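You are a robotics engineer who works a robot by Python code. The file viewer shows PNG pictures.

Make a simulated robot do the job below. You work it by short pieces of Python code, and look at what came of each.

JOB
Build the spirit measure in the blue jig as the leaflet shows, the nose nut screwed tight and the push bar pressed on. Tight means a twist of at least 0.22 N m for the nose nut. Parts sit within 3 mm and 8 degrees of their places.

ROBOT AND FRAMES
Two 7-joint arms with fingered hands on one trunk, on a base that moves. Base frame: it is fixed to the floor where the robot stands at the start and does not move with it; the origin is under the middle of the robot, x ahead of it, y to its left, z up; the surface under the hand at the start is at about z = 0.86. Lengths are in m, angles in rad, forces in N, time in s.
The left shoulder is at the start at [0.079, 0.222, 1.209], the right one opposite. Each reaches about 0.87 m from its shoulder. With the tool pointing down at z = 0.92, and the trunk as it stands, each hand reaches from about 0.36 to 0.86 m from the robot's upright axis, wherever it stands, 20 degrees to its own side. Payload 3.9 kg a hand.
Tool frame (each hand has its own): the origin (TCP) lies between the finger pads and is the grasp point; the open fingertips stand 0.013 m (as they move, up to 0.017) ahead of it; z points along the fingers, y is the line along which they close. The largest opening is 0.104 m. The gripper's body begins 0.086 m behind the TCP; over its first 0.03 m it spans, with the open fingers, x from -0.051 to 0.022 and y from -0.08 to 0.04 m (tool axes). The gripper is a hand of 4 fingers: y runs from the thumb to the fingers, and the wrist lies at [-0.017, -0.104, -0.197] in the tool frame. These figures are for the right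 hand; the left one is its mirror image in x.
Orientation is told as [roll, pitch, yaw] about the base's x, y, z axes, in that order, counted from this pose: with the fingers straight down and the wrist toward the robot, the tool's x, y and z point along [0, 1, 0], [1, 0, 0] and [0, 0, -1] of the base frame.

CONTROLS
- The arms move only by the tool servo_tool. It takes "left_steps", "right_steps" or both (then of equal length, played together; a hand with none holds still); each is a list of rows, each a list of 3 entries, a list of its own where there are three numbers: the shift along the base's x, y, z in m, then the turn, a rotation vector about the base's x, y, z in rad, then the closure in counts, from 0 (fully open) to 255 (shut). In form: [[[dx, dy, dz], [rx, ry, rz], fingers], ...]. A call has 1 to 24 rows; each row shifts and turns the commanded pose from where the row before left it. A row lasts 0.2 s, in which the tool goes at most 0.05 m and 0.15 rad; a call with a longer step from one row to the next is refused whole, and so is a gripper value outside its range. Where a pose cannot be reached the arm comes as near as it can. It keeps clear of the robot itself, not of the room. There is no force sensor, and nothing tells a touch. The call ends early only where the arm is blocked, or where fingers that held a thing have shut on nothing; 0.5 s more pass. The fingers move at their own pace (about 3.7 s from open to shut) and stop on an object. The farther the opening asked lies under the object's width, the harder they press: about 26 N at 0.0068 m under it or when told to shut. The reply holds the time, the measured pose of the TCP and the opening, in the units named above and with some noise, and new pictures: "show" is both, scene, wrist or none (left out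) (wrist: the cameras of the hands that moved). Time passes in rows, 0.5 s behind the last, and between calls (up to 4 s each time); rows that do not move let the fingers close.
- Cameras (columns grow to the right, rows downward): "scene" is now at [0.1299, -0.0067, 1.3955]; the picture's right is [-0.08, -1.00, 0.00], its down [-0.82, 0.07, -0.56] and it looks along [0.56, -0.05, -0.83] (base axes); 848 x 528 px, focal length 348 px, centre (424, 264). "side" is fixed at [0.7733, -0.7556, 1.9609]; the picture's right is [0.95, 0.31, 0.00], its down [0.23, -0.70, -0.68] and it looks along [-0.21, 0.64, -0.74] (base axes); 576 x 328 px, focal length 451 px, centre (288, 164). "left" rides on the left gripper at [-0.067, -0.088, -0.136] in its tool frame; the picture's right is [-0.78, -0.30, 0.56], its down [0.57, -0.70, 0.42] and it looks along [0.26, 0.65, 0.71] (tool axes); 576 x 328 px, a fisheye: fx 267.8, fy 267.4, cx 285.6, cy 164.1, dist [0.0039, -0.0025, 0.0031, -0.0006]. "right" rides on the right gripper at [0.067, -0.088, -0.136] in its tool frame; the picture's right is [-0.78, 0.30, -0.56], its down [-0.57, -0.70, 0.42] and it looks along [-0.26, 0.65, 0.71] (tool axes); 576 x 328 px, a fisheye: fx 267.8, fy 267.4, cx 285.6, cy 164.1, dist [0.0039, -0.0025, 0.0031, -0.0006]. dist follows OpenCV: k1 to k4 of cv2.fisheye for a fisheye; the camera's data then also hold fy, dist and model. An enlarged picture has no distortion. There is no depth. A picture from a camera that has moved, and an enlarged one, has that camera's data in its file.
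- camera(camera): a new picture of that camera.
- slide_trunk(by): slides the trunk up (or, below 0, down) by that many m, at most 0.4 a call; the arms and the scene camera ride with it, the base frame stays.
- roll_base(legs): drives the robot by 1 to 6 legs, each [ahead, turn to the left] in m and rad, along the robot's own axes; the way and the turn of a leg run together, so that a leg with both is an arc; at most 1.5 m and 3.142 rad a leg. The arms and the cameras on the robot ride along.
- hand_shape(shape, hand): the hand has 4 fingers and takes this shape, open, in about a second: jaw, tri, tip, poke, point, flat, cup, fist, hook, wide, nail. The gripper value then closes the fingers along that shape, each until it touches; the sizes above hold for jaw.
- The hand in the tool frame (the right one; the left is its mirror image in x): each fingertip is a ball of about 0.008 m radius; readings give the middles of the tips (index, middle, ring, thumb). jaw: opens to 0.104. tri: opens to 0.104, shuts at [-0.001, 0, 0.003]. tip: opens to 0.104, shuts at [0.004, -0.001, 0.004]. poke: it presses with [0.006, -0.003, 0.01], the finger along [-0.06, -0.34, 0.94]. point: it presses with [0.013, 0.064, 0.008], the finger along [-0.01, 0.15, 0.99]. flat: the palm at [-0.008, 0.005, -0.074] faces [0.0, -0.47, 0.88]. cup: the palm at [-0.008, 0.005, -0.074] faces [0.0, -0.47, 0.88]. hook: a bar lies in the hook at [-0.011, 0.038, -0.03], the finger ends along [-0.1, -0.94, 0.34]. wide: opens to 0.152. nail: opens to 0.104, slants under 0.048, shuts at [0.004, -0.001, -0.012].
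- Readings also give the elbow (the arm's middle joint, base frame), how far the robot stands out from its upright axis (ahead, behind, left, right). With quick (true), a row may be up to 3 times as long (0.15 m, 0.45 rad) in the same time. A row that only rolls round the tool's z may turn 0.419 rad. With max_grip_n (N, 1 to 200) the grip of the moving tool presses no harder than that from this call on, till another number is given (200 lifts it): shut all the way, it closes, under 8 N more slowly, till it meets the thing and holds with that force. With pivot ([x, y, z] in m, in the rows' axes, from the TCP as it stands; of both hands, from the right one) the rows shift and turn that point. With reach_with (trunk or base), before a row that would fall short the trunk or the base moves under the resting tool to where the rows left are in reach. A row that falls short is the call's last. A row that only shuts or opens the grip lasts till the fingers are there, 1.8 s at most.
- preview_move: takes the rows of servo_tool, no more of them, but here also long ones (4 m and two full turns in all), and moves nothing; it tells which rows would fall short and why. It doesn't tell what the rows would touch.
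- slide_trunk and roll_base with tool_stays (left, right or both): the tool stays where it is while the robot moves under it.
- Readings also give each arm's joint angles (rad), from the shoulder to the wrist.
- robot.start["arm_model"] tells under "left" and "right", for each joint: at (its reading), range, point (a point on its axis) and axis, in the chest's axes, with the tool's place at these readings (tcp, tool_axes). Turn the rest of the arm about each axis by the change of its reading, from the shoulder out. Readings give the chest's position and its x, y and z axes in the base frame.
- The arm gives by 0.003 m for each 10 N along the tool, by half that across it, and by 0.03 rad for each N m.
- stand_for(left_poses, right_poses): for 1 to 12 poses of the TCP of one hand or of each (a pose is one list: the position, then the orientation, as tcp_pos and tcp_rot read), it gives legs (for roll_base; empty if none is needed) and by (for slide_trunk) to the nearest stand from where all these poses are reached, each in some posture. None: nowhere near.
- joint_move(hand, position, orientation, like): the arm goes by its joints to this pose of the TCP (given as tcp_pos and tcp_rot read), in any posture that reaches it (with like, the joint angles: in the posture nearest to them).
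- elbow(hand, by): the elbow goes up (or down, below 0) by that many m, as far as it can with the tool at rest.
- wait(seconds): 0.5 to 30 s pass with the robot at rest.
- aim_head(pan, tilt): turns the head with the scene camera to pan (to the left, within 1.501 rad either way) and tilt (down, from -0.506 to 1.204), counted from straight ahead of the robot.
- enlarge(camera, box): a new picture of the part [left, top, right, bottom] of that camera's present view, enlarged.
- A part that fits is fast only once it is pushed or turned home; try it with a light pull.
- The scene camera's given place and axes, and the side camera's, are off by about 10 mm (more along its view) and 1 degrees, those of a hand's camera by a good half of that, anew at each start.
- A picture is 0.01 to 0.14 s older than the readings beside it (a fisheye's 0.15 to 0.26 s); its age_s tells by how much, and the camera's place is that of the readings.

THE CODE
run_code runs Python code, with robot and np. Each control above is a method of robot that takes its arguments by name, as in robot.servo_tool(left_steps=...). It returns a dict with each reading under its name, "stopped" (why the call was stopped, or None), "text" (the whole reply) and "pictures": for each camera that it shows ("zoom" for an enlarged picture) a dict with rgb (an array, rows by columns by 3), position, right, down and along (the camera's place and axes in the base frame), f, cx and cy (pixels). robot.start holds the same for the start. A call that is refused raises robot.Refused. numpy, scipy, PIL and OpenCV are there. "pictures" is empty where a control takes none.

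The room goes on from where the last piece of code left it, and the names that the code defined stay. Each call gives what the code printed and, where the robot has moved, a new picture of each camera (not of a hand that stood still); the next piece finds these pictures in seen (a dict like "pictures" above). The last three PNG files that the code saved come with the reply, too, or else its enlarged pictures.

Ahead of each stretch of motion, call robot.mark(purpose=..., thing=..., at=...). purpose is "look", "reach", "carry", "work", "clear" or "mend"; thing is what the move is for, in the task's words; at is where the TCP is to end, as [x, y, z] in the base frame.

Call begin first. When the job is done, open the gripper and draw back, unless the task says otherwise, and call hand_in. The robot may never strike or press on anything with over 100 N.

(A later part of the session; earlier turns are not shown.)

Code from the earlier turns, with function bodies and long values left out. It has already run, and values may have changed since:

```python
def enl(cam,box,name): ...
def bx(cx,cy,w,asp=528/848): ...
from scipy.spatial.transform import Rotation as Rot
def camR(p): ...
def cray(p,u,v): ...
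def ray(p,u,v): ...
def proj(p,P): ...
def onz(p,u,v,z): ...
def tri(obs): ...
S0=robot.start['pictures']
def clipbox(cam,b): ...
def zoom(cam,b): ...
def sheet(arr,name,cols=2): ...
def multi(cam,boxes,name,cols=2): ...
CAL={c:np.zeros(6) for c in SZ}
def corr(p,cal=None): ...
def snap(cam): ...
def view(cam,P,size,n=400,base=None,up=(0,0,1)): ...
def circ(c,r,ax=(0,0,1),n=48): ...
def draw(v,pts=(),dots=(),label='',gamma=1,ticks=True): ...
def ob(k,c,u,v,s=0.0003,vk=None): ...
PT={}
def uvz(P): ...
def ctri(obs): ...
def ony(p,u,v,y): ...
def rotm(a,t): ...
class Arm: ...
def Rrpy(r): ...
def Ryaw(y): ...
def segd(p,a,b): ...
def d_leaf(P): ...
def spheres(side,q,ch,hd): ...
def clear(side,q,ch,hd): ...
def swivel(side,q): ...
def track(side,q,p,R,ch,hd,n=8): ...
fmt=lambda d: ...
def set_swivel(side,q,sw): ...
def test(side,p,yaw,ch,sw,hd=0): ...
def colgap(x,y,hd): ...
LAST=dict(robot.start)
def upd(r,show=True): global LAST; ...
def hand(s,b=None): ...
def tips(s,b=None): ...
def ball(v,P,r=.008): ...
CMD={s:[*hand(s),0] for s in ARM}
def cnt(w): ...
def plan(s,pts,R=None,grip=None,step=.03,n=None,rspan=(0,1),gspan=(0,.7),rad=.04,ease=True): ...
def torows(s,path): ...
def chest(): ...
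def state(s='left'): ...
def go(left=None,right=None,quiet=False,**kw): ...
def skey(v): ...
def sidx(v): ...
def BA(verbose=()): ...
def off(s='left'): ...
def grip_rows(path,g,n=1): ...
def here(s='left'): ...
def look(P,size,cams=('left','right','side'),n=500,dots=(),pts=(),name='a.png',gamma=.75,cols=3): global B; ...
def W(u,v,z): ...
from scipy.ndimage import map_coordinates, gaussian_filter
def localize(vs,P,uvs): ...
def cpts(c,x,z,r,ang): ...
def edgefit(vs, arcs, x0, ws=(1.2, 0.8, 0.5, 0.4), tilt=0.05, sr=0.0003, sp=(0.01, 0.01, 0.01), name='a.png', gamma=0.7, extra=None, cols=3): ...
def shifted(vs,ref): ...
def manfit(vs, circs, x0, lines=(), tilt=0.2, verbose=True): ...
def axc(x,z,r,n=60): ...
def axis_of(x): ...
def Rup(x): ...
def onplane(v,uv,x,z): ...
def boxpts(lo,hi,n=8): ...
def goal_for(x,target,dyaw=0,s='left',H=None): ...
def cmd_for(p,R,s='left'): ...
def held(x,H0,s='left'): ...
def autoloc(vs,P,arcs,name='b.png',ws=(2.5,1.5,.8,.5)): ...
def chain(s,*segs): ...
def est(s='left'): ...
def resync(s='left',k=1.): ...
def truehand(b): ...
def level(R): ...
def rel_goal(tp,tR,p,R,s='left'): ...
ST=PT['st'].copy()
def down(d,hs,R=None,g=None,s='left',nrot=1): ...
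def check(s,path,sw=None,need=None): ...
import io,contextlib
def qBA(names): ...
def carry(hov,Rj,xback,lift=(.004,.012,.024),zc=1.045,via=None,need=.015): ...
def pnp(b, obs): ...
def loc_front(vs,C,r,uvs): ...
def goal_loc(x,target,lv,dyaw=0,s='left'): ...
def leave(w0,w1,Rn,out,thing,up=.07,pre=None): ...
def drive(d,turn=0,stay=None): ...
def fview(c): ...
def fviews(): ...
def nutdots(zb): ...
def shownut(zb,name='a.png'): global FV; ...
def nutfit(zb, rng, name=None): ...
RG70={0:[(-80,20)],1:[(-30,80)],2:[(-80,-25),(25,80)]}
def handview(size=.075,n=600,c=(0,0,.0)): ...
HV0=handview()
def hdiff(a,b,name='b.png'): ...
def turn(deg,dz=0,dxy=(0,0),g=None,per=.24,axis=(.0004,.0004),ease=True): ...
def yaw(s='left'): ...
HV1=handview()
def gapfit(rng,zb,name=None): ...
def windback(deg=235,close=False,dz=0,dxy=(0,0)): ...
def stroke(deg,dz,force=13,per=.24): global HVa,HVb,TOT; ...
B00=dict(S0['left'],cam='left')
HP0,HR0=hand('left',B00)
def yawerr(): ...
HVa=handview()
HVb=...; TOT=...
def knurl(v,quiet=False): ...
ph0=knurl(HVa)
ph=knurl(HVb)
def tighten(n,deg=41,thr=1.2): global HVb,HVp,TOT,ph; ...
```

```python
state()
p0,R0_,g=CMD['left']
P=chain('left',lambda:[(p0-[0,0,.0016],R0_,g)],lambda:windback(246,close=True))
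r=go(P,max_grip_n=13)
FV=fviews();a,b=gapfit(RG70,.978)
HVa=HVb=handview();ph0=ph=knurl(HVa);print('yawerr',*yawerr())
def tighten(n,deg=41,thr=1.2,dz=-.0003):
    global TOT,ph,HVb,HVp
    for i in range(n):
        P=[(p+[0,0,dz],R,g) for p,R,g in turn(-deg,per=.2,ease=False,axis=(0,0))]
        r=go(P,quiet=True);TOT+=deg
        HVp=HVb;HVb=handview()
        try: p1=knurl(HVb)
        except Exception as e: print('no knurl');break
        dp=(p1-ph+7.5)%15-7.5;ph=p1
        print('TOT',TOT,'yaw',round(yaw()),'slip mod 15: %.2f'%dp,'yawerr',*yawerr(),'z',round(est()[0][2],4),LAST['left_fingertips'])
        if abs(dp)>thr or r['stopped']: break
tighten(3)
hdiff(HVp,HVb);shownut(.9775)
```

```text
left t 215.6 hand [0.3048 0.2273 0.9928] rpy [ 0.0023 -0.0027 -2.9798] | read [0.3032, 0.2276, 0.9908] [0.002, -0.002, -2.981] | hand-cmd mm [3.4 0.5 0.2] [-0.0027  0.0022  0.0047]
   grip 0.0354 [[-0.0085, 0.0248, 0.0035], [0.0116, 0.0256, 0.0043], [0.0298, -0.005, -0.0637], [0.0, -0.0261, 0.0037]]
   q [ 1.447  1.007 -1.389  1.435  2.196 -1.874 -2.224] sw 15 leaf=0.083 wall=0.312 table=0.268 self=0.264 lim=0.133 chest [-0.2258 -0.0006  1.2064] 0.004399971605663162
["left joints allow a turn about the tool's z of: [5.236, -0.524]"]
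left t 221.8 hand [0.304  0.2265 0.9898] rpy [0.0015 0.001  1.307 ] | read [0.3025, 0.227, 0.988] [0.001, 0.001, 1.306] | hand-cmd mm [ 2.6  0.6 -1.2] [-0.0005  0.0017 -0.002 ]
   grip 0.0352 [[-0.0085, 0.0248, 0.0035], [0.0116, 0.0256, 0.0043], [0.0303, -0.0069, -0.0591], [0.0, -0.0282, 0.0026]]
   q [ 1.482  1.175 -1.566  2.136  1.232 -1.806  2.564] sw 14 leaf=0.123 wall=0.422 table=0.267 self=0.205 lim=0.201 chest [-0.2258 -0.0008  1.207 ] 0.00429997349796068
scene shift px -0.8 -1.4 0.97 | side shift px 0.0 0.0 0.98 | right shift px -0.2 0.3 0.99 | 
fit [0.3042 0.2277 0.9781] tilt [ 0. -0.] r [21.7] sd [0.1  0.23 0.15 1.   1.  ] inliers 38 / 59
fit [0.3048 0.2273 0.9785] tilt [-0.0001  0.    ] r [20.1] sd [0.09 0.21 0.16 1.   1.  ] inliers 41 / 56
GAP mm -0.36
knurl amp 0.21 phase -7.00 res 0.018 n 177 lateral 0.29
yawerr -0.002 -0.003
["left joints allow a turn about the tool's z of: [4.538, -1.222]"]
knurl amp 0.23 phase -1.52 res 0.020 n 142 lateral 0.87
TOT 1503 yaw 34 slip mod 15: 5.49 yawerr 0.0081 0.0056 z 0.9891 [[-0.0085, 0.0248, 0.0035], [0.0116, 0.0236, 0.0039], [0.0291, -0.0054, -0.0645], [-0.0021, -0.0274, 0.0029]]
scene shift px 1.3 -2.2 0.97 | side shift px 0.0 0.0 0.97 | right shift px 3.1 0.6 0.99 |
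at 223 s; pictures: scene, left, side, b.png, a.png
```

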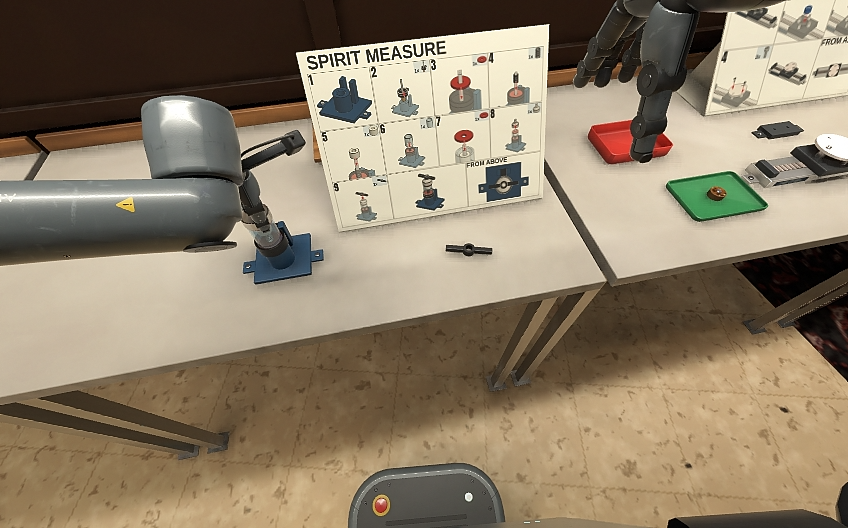

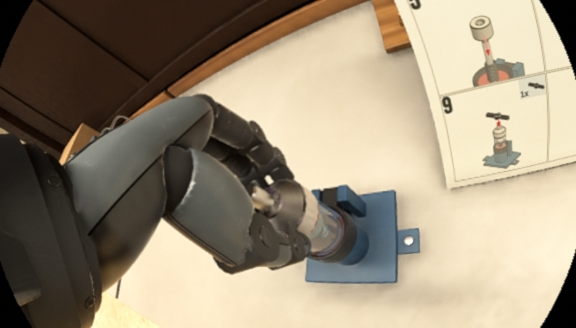

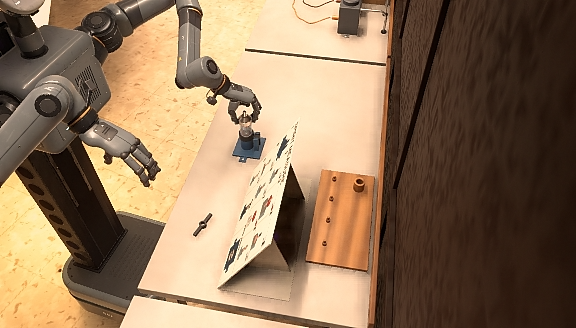

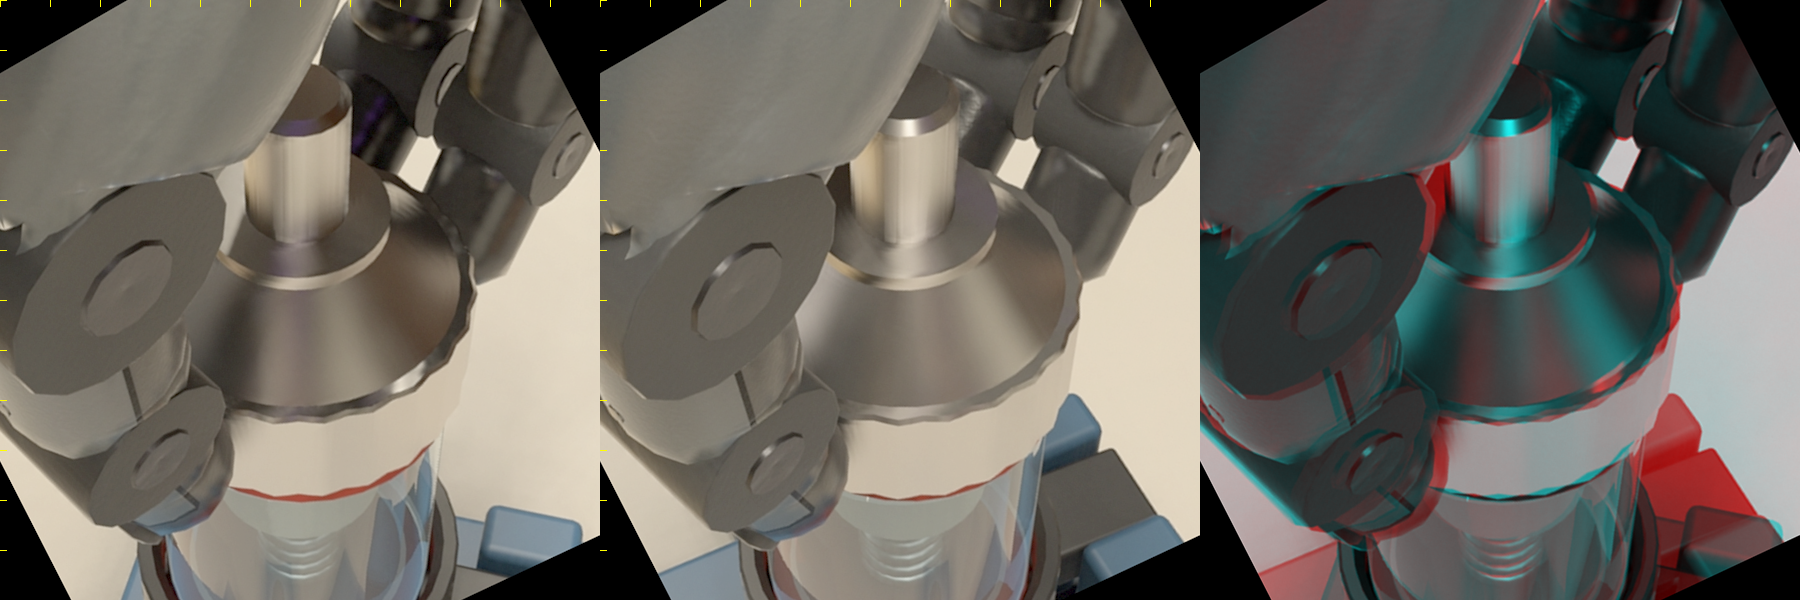

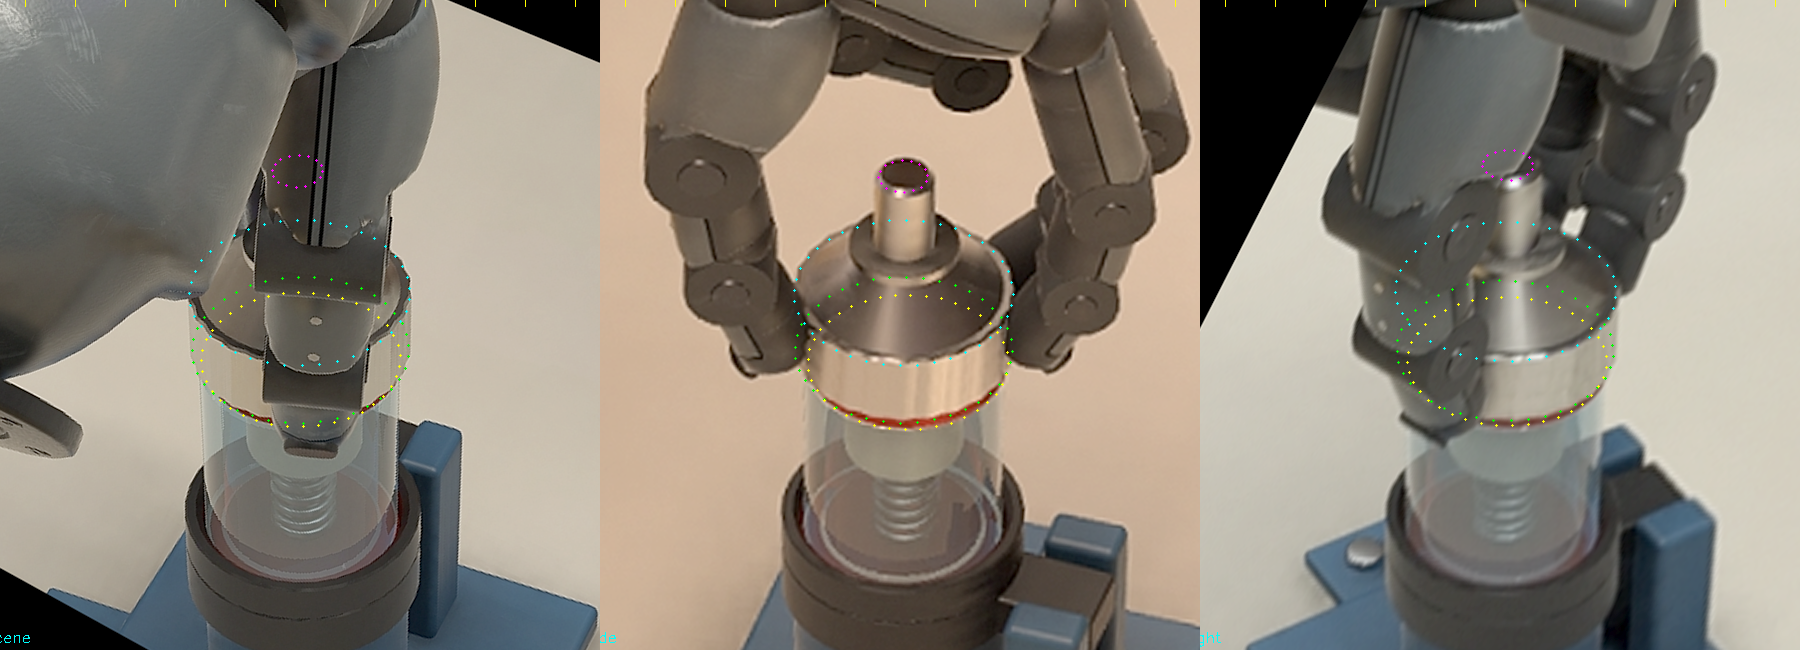

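```python
import inspect
print(LAST.keys())
state('left'); state('right')
```

```text
dict_keys(['stopped', 'text', 'time', 'left_tcp_pos', 'left_tcp_rot', 'left_grip_width', 'left_shape', 'left_fingertips', 'left_joint angles', 'left_elbow', 'right_tcp_pos', 'right_tcp_rot', 'right_grip_width', 'right_shape', 'right_fingertips', 'right_joint angles', 'right_elbow', 'trunk travel left (down, up)', 'robot x, y, heading', 'stands out', 'chest position', 'chest axes', 'head pan, tilt', 'pictures', 'arm_model', "left joints allow a turn about the tool's z of", "right joints allow a turn about the tool's z of"])
left t 223.1 hand [0.3045 0.2272 0.9899] rpy [-0.0014  0.0021  0.6015] | read [0.303, 0.2274, 0.9872] [-0.004, 0.002, 0.599] | hand-cmd mm [ 3.1  1.4 -0.8] [-0.0024  0.0009  0.0081]
   grip 0.0342 [[-0.0085, 0.0248, 0.0035], [0.0116, 0.0236, 0.0039], [0.0291, -0.0054, -0.0645], [-0.0021, -0.0274, 0.0029]]
   q [ 1.44   1.422 -1.637  2.337  0.871 -1.4    1.974] sw 14 leaf=0.127 wall=0.415 table=0.267 self=0.167 lim=0.176 chest [-0.2255 -0.0006  1.2078] 0.00449996962536905
right t 223.1 hand [ 0.2151 -0.2104  1.1947] rpy [ 0.0005 -0.0014  0.005 ] | read [0.2143, -0.2113, 1.1934] [0.0, 0.001, 0.005] | hand-cmd mm [ 2.6  1.7 -1. ] [ 0.0004 -0.0005 -0.0003]
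   grip 0.1035 [[0.0111, 0.0585, 0.0035], [-0.011, 0.0596, 0.0036], [-0.0349, 0.0601, 0.0004], [-0.0004, -0.06, 0.0004]]
   q [ 0.761  1.463 -0.058  2.15  -1.693  1.691 -2.351] sw -10 leaf=0.278 wall=0.548 table=0.288 self=0.142 lim=0.316 chest [-0.2255 -0.0006  1.2078] 0.00449996962536905
at 223 s; pictures: none, as the robot has not moved
```

```python
vs=look(np.array([.3045,.2273,.97]),.2,cams=('left','scene','side'),n=600)
print(CMD['left'],yawerr())
```

```text
[array([0.3014, 0.2259, 0.9907]), array([[-0.5592,  0.829 ,  0.    ],
       [ 0.829 ,  0.5592,  0.    ],
       [-0.    , -0.    , -1.    ]]), 255] (np.float64(0.0081), np.float64(0.0056))
at 223 s; pictures: a.png
```

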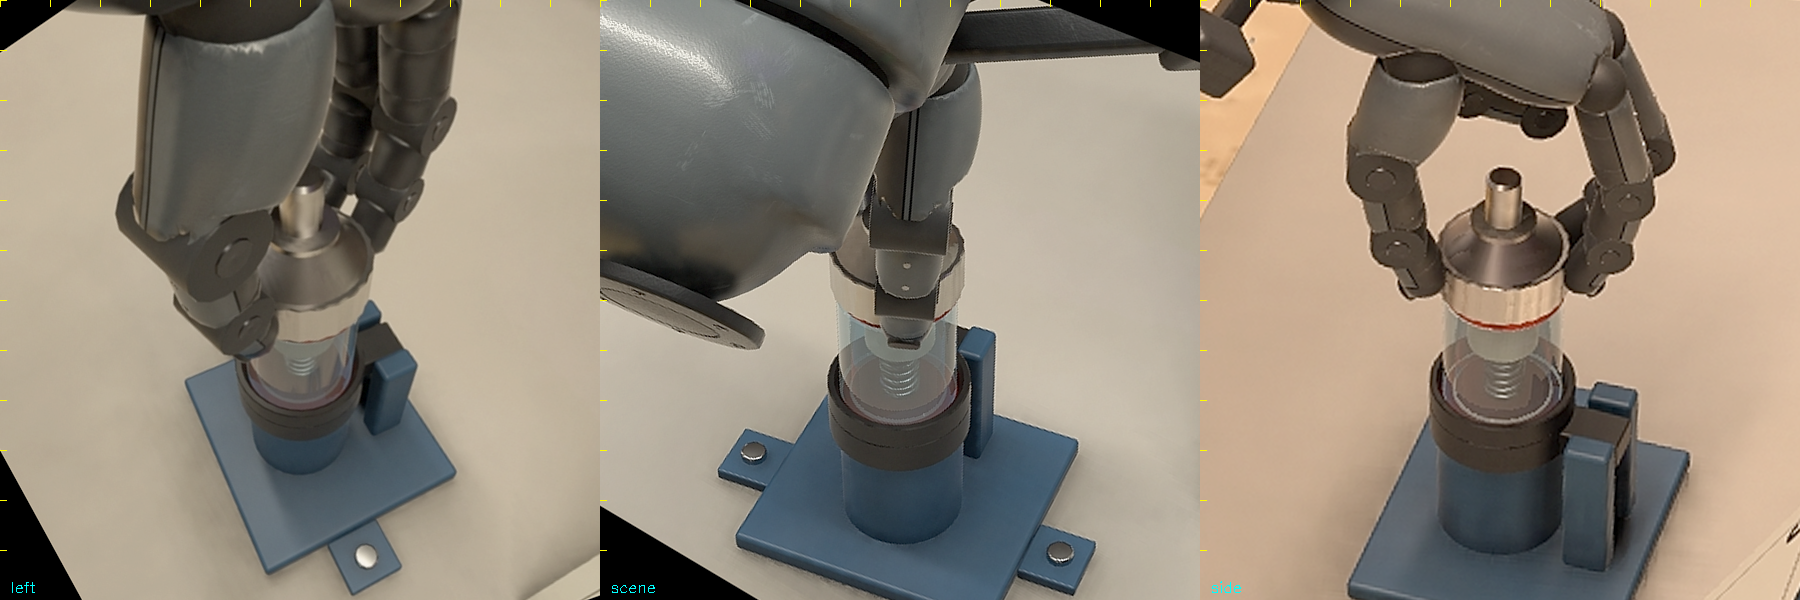

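```python
robot.mark(purpose='work',thing='nose nut',at=[.3045,.2273,.989])
P=turn(-15,per=.07,ease=False,axis=(0,0))
r=go(P,quiet=True,max_grip_n=15);TOT+=15
HVp=HVb;HVb=handview()
p1=knurl(HVb);dp=(p1-ph+7.5)%15-7.5;ph=p1
print('TOT',TOT,'yaw',round(yaw()),'slip mod 15: %.2f'%dp,'yawerr',*yawerr(),'z',round(est()[0][2],4),LAST['left_fingertips'])
state()
hdiff(HVp,HVb)
```

```text
["left joints allow a turn about the tool's z of: [4.363, -1.396]"]
knurl amp 0.24 phase 0.06 res 0.015 n 105 lateral 0.74
TOT 1518 yaw 19 slip mod 15: 1.58 yawerr 0.0125 0.0134 z 0.9883 [[-0.0085, 0.0248, 0.0035], [0.0116, 0.0236, 0.0039], [0.0291, -0.0054, -0.0645], [-0.0021, -0.0274, 0.0029]]
left t 224.3 hand [0.3038 0.2265 0.9885] rpy [0.0047 0.0034 0.3441] | read [0.3028, 0.2271, 0.9871] [0.005, 0.001, 0.345] | hand-cmd mm [ 2.4  0.7 -2.2] [0.0033 0.0047 0.0125]
   grip 0.0341 [[-0.0085, 0.0248, 0.0035], [0.0116, 0.0236, 0.0039], [0.0291, -0.0054, -0.0645], [-0.0021, -0.0274, 0.0029]]
   q [ 1.41   1.51  -1.639  2.365  0.806 -1.213  1.737] sw 15 leaf=0.117 wall=0.409 table=0.268 self=0.162 lim=0.148 chest [-0.2252 -0.0003  1.2078] 0.004599967555078586
at 224 s; pictures: scene, left, side, b.png
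```

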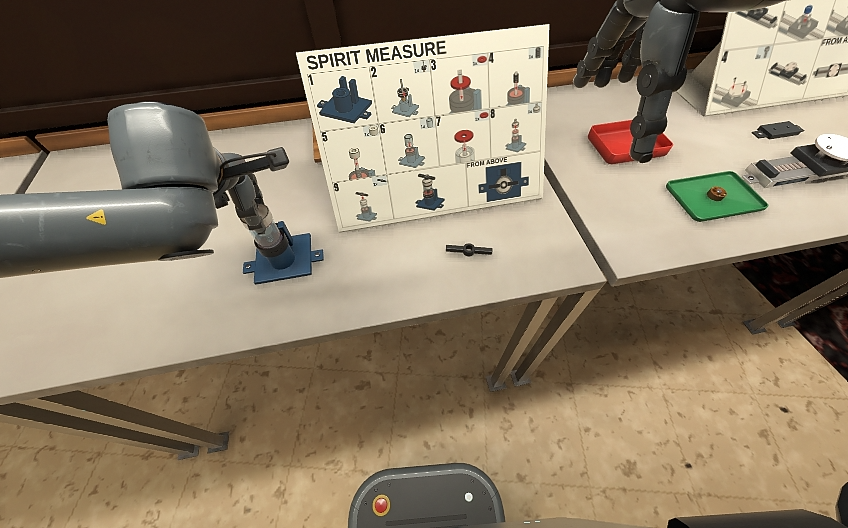

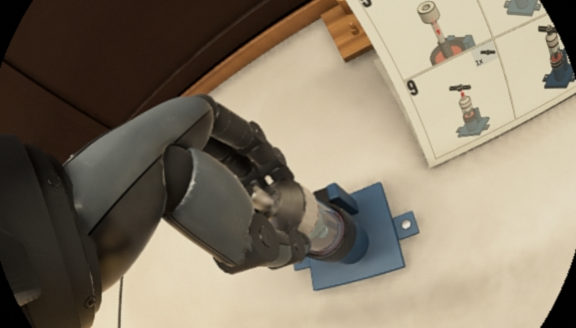

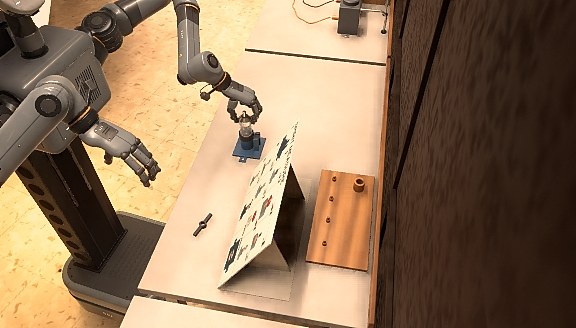

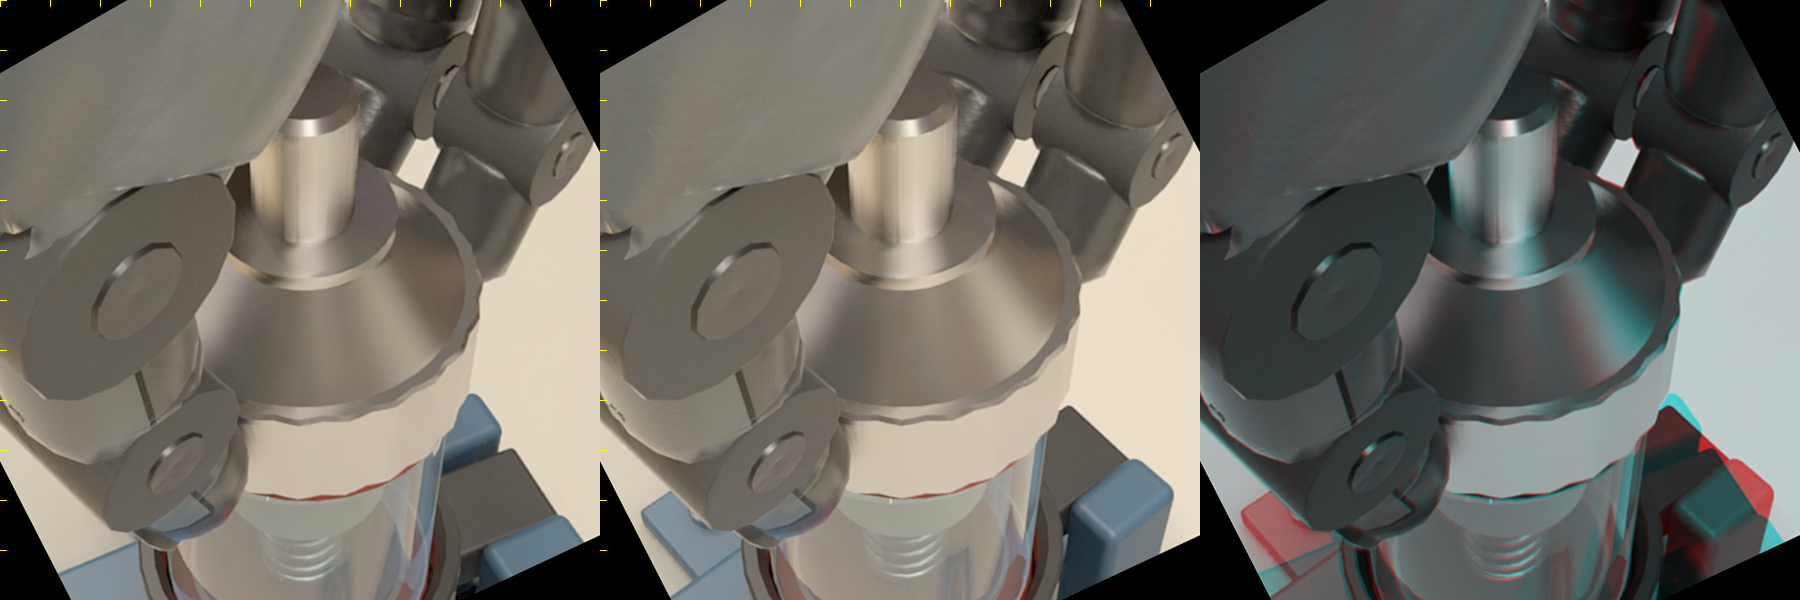

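```python
P=turn(-7,per=.07,ease=False,axis=(0,0))
r=go(P,quiet=True);TOT+=7
HVp=HVb;HVb=handview()
p1=knurl(HVb);dp=(p1-ph+7.5)%15-7.5;ph=p1
print('TOT',TOT,'yaw',round(yaw()),'slip mod 15: %.2f'%dp,'yawerr',*yawerr(),'z',round(est()[0][2],4),LAST['left_fingertips'])
state()
hdiff(HVp,HVb)
```

```text
["left joints allow a turn about the tool's z of: [4.189, -1.571]"]
knurl amp 0.24 phase 2.14 res 0.018 n 74 lateral 0.87
TOT 1525 yaw 12 slip mod 15: 2.08 yawerr 0.0124 0.0096 z 0.9889 [[-0.0085, 0.0248, 0.0035], [0.0116, 0.0236, 0.0039], [0.0291, -0.0054, -0.0645], [-0.0021, -0.0274, 0.0029]]
left t 225.1 hand [0.3036 0.2275 0.9897] rpy [-0.0001  0.0046  0.2219] | read [0.3028, 0.2278, 0.9872] [-0.002, 0.005, 0.219] | hand-cmd mm [ 2.2  1.6 -1. ] [-0.0011  0.0044  0.0124]
   grip 0.0337 [[-0.0085, 0.0248, 0.0035], [0.0116, 0.0236, 0.0039], [0.0291, -0.0054, -0.0645], [-0.0021, -0.0274, 0.0029]]
   q [ 1.395  1.555 -1.639  2.37   0.796 -1.105  1.614] sw 15 leaf=0.113 wall=0.407 table=0.267 self=0.161 lim=0.143 chest [-0.2252 -0.0001  1.2078] 0.00449996962536905
at 225 s; pictures: scene, left, side, b.png
```

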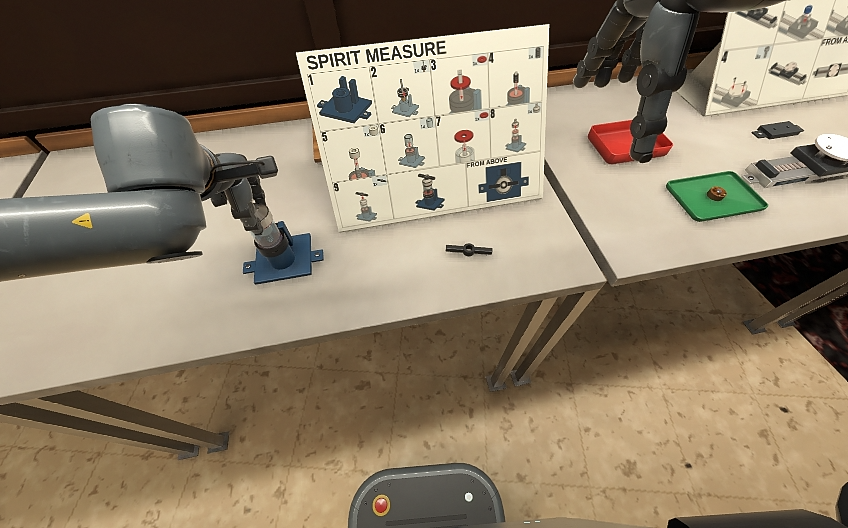

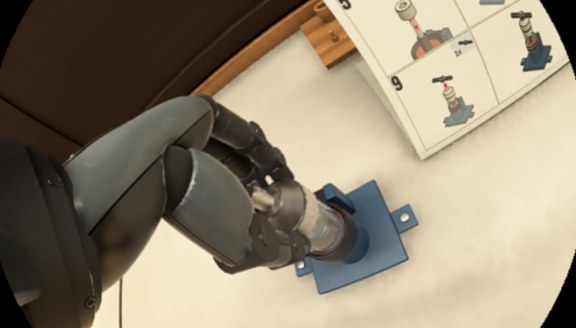

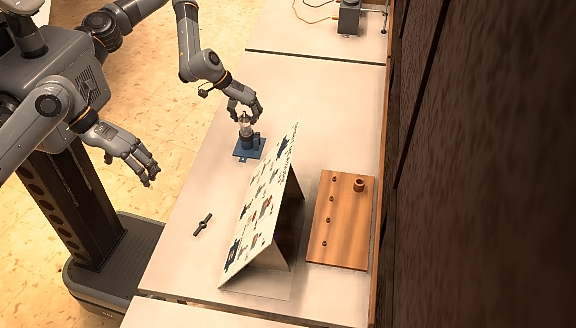

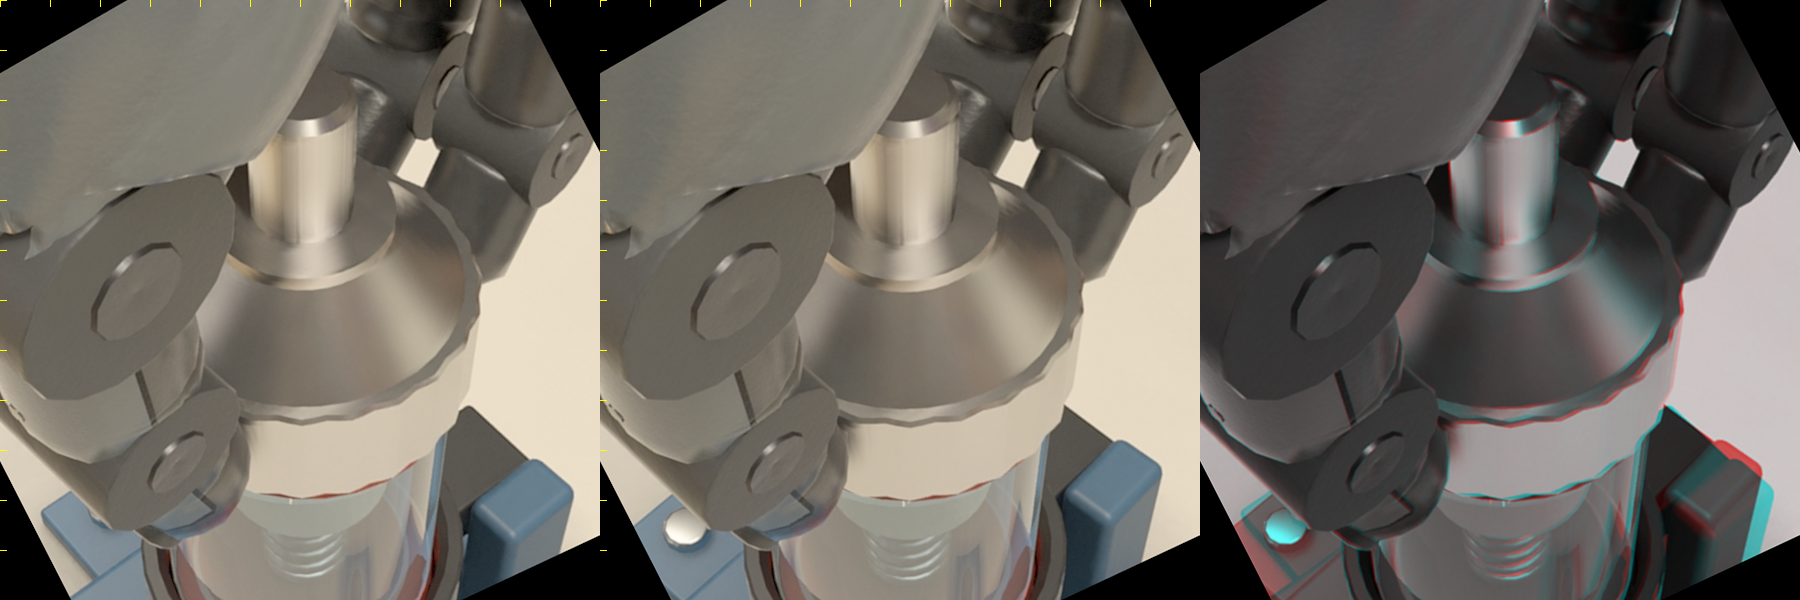

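```python
P=turn(-10,per=.07,ease=False,axis=(0,0))
r=go(P,quiet=True);TOT+=10
HVp=HVb;HVb=handview()
try:
    p1=knurl(HVb);dp=(p1-ph+2.5)%15-2.5;ph=p1
except Exception as e: print(e);dp=99
print('TOT',TOT,'yaw',round(yaw()),'slip mod 15: %.2f'%dp,'yawerr',*yawerr(),'z',round(est()[0][2],4),LAST['left_fingertips'])
state()
hdiff(HVp,HVb)
```

```text
["left joints allow a turn about the tool's z of: [4.014, -1.745]"]
knurl amp 0.21 phase 6.98 res 0.026 n 74 lateral -1.04
TOT 1535 yaw 2 slip mod 15: 4.84 yawerr 0.0141 0.0151 z 0.9902 [[-0.0094, 0.0233, 0.0039], [0.0107, 0.0258, 0.0044], [0.0291, -0.0054, -0.0645], [0.0002, -0.027, 0.0036]]
left t 226.6 hand [0.3039 0.2259 0.9903] rpy [-0.001   0.0021  0.049 ] | read [0.3028, 0.2277, 0.9891] [0.001, 0.001, 0.05] | hand-cmd mm [ 2.5  0.  -0.4] [-0.0011  0.0021  0.0141]
   grip 0.0344 [[-0.0094, 0.0233, 0.0039], [0.0107, 0.0258, 0.0044], [0.0291, -0.0054, -0.0645], [0.0002, -0.027, 0.0036]]
   q [ 1.379  1.604 -1.637  2.368  0.805 -0.963  1.436] sw 16 leaf=0.105 wall=0.406 table=0.266 self=0.162 lim=0.145 chest [-0.226  -0.0023  1.2072] 0.003799981709491802
at 227 s; pictures: scene, left, side, b.png
```

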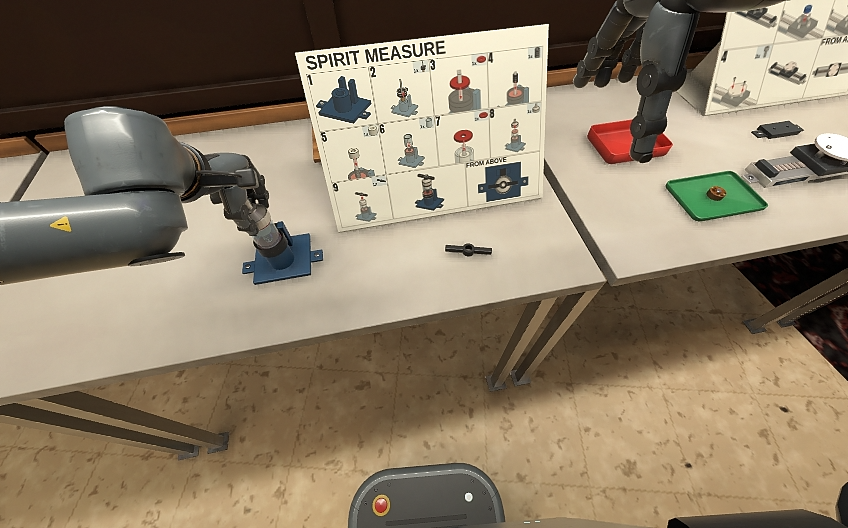

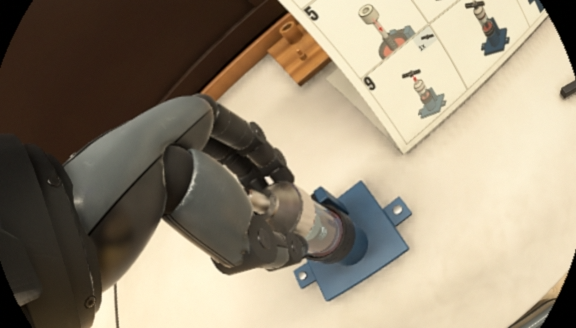

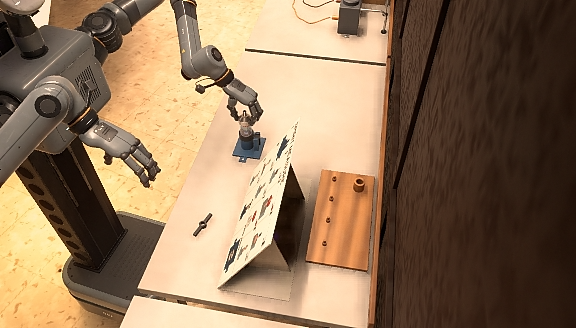

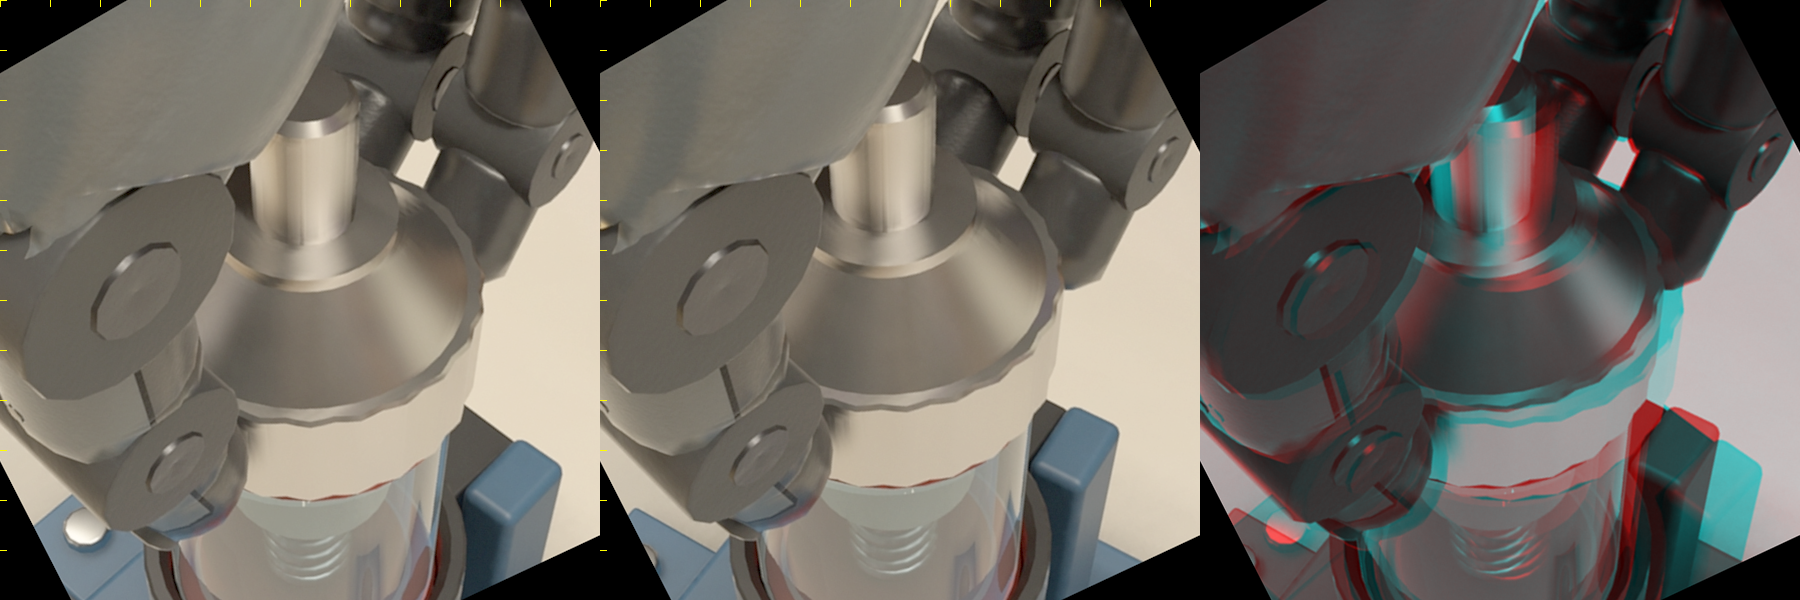

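```python
vb=look(PT['bar'],.12,cams=('scene','side','right'),n=640,gamma=.5)
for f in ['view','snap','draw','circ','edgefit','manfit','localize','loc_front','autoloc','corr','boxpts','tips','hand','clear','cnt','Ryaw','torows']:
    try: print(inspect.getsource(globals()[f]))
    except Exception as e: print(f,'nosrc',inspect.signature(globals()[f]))
print(PT);print(CAL)
```

```text
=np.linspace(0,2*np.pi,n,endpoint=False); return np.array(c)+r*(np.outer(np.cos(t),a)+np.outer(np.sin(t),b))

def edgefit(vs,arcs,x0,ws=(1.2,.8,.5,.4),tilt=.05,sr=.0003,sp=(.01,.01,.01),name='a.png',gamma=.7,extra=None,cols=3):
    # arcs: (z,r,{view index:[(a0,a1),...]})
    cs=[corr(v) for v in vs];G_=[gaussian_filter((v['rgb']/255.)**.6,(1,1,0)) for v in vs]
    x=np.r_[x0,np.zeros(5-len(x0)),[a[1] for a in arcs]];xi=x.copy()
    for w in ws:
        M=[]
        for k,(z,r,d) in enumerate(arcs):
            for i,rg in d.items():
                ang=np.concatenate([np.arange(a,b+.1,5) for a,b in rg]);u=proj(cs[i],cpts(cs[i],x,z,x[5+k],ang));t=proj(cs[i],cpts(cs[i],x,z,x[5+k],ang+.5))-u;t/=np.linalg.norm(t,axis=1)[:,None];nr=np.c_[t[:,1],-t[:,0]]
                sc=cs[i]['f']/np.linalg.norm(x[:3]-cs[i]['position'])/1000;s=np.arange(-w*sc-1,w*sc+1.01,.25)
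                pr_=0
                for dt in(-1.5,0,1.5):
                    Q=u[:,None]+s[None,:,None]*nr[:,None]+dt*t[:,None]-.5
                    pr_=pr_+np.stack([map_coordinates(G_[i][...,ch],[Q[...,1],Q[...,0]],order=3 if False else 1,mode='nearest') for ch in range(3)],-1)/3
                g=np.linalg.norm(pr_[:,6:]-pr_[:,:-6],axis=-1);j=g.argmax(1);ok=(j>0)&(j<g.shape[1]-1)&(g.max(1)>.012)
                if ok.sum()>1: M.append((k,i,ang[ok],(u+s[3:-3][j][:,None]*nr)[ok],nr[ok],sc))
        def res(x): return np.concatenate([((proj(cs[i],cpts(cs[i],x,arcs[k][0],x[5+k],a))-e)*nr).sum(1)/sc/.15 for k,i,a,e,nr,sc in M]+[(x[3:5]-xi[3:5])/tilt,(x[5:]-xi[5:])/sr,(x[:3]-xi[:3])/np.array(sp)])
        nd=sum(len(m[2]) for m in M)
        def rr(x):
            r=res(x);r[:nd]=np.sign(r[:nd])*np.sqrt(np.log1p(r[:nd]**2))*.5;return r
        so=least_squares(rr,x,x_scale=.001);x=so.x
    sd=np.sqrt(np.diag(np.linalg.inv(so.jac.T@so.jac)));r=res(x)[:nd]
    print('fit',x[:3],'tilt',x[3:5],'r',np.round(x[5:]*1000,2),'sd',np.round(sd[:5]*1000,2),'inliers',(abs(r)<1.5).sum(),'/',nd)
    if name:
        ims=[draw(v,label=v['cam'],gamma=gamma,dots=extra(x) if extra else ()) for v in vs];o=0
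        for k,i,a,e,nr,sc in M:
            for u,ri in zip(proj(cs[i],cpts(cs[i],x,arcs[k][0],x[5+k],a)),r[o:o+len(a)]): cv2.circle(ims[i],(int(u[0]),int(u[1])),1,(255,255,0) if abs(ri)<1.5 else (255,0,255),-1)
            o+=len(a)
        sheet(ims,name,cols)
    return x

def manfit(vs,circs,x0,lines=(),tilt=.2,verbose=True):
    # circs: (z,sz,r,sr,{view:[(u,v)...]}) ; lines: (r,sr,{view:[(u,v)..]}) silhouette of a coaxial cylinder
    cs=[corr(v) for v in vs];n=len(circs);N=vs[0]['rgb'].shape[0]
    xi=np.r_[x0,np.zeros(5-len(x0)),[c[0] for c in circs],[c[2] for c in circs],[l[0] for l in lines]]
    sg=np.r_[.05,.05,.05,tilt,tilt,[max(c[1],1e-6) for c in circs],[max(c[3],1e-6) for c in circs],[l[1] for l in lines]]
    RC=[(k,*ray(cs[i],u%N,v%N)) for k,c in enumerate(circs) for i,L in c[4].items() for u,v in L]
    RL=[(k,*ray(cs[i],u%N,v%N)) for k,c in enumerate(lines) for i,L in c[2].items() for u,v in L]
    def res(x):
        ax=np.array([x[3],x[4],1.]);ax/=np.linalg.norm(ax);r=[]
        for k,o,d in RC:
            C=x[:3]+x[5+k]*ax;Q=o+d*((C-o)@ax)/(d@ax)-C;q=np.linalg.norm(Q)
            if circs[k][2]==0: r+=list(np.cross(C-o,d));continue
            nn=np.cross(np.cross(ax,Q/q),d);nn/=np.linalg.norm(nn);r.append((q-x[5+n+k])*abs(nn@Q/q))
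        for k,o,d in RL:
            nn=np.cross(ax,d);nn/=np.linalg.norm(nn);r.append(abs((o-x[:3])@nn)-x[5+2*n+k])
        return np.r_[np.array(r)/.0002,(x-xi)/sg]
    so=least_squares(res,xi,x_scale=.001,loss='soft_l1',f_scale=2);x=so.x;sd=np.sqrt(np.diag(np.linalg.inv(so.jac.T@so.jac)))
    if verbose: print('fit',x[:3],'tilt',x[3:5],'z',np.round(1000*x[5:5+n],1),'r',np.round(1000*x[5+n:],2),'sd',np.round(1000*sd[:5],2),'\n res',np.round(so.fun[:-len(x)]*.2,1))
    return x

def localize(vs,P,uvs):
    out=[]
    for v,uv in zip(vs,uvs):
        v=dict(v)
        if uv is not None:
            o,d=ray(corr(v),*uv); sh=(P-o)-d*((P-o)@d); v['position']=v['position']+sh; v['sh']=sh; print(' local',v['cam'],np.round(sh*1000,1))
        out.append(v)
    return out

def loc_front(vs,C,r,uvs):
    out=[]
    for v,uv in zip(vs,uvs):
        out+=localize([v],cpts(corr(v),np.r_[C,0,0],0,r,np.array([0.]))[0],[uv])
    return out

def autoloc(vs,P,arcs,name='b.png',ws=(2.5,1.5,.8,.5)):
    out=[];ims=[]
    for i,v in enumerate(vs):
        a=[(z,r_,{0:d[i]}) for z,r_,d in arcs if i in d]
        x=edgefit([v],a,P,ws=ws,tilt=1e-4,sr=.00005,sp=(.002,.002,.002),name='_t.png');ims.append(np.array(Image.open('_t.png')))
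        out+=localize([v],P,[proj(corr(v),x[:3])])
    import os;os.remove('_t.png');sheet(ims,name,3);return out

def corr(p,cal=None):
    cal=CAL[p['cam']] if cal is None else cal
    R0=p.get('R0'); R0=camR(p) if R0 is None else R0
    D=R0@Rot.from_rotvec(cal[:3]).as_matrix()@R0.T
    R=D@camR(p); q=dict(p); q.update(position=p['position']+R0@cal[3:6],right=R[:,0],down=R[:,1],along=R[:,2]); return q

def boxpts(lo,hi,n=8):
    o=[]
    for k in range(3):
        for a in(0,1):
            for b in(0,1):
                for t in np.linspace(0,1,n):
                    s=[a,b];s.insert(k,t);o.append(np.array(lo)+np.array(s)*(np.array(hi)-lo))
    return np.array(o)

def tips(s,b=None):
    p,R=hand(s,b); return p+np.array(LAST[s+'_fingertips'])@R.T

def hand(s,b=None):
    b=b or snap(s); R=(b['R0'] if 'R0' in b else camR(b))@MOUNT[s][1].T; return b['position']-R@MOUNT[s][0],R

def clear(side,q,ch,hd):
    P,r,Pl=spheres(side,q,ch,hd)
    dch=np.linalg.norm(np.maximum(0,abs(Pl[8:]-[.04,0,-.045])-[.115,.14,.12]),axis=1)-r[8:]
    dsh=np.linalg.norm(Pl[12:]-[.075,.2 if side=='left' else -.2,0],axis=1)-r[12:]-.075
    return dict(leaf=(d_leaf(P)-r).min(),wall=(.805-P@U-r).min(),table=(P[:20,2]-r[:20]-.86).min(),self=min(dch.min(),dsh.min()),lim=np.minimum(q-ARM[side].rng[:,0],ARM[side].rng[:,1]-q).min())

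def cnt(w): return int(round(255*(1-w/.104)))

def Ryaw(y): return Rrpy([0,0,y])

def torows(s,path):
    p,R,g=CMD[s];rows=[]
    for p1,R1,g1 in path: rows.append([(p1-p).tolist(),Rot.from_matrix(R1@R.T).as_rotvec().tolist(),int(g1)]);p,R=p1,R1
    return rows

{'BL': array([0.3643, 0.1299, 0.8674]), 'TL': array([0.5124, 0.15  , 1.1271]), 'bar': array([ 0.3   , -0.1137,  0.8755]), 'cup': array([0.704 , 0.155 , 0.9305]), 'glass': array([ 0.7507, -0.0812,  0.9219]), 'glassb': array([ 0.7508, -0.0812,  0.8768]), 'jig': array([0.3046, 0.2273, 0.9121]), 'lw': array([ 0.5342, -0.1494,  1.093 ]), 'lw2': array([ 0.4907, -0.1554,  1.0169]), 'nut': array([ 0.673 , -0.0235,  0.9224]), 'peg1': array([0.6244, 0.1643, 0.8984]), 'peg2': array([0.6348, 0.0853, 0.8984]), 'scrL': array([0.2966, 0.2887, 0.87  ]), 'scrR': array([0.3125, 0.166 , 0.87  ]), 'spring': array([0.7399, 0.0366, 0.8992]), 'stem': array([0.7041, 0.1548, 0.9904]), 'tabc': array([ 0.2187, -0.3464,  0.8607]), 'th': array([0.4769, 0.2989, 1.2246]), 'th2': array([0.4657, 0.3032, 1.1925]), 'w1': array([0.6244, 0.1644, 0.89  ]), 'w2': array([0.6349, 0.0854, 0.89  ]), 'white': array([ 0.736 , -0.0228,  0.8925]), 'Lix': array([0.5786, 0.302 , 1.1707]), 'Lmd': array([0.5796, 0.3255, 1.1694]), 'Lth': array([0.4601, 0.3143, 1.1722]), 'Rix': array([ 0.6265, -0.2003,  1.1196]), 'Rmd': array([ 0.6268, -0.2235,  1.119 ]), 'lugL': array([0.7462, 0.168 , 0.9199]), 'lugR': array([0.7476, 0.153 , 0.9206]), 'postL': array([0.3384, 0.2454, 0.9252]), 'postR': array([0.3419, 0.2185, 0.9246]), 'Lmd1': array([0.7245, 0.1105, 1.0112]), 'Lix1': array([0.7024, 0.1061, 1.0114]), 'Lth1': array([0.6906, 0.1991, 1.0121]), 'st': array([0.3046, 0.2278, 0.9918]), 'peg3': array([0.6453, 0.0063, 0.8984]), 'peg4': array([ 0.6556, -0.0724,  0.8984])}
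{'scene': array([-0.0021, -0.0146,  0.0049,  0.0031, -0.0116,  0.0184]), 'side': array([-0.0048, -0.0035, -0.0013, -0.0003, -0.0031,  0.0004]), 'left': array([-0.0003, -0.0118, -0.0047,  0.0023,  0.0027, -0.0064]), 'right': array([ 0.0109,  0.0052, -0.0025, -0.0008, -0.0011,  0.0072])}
at 227 s; pictures: a.png
```

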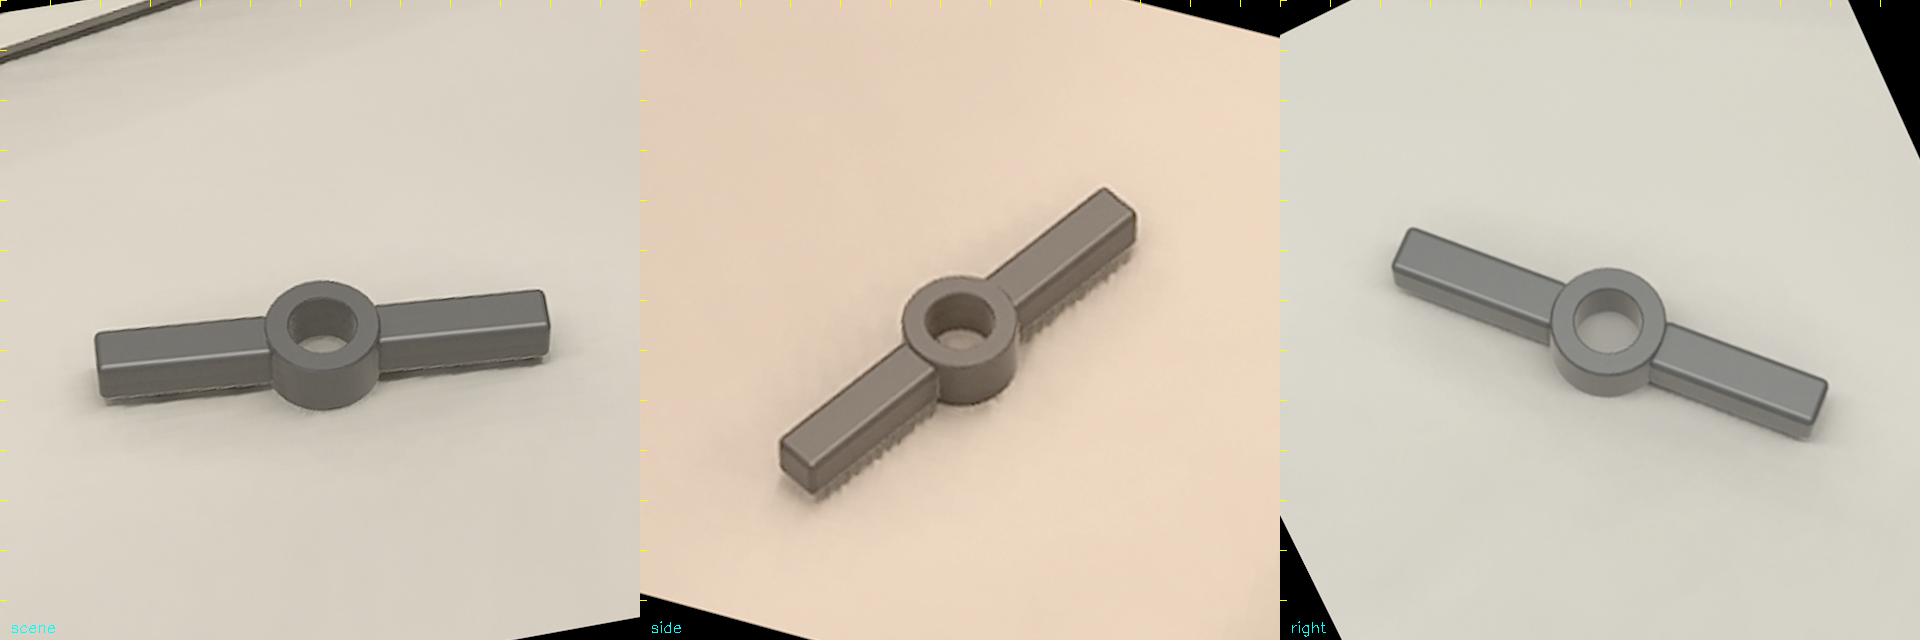

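```python
Hc=ctri([(vb[0],322,324),(vb[1],959.5-640,320),(vb[2],1608-1280,321)]);print(Hc)
for v,uv in zip(vb,[(322,324),(319.5,320),(328,321)]): print(v['cam'],onz(corr(v),*uv,.874))
for v,(a,b) in zip(vb,[((100,331),(540,290)),((783-640,436),(1101-640,188)),((1415-1280,227),(1824-1280,379))]):
    A=onz(corr(v),*a,.872);B_=onz(corr(v),*b,.872);d=B_-A
    print(v['cam'],A,B_,np.linalg.norm(d),np.degrees(np.arctan(-d[0]/d[1])))
v1=view('left',W(.395,.0,.90),.17,n=640);v2=view('scene',W(.395,-.24,.905),.17,n=640);v3=view('scene',W(.395,-.08,.905),.12,n=640)
sheet([draw(v) for v in (v1,v2,v3)],'a.png',3)
```

```text
(array([ 0.2998, -0.1142,  0.8752]), array([0.0006, 0.0006, 0.001 ]))
scene [ 0.3    -0.1141  0.874 ]
side [ 0.2992 -0.1128  0.874 ]
right [ 0.3006 -0.1151  0.874 ]
scene [ 0.312  -0.0739  0.872 ] [ 0.2974 -0.1563  0.872 ] 0.08371884484748261 -10.05647701293417
side [ 0.2876 -0.1525  0.872 ] [ 0.3017 -0.0706  0.872 ] 0.08313417313813766 -9.789497343090185
right [ 0.3126 -0.0748  0.872 ] [ 0.2983 -0.1569  0.872 ] 0.08329574846780048 -9.863180205077315
at 227 s; pictures: a.png
```

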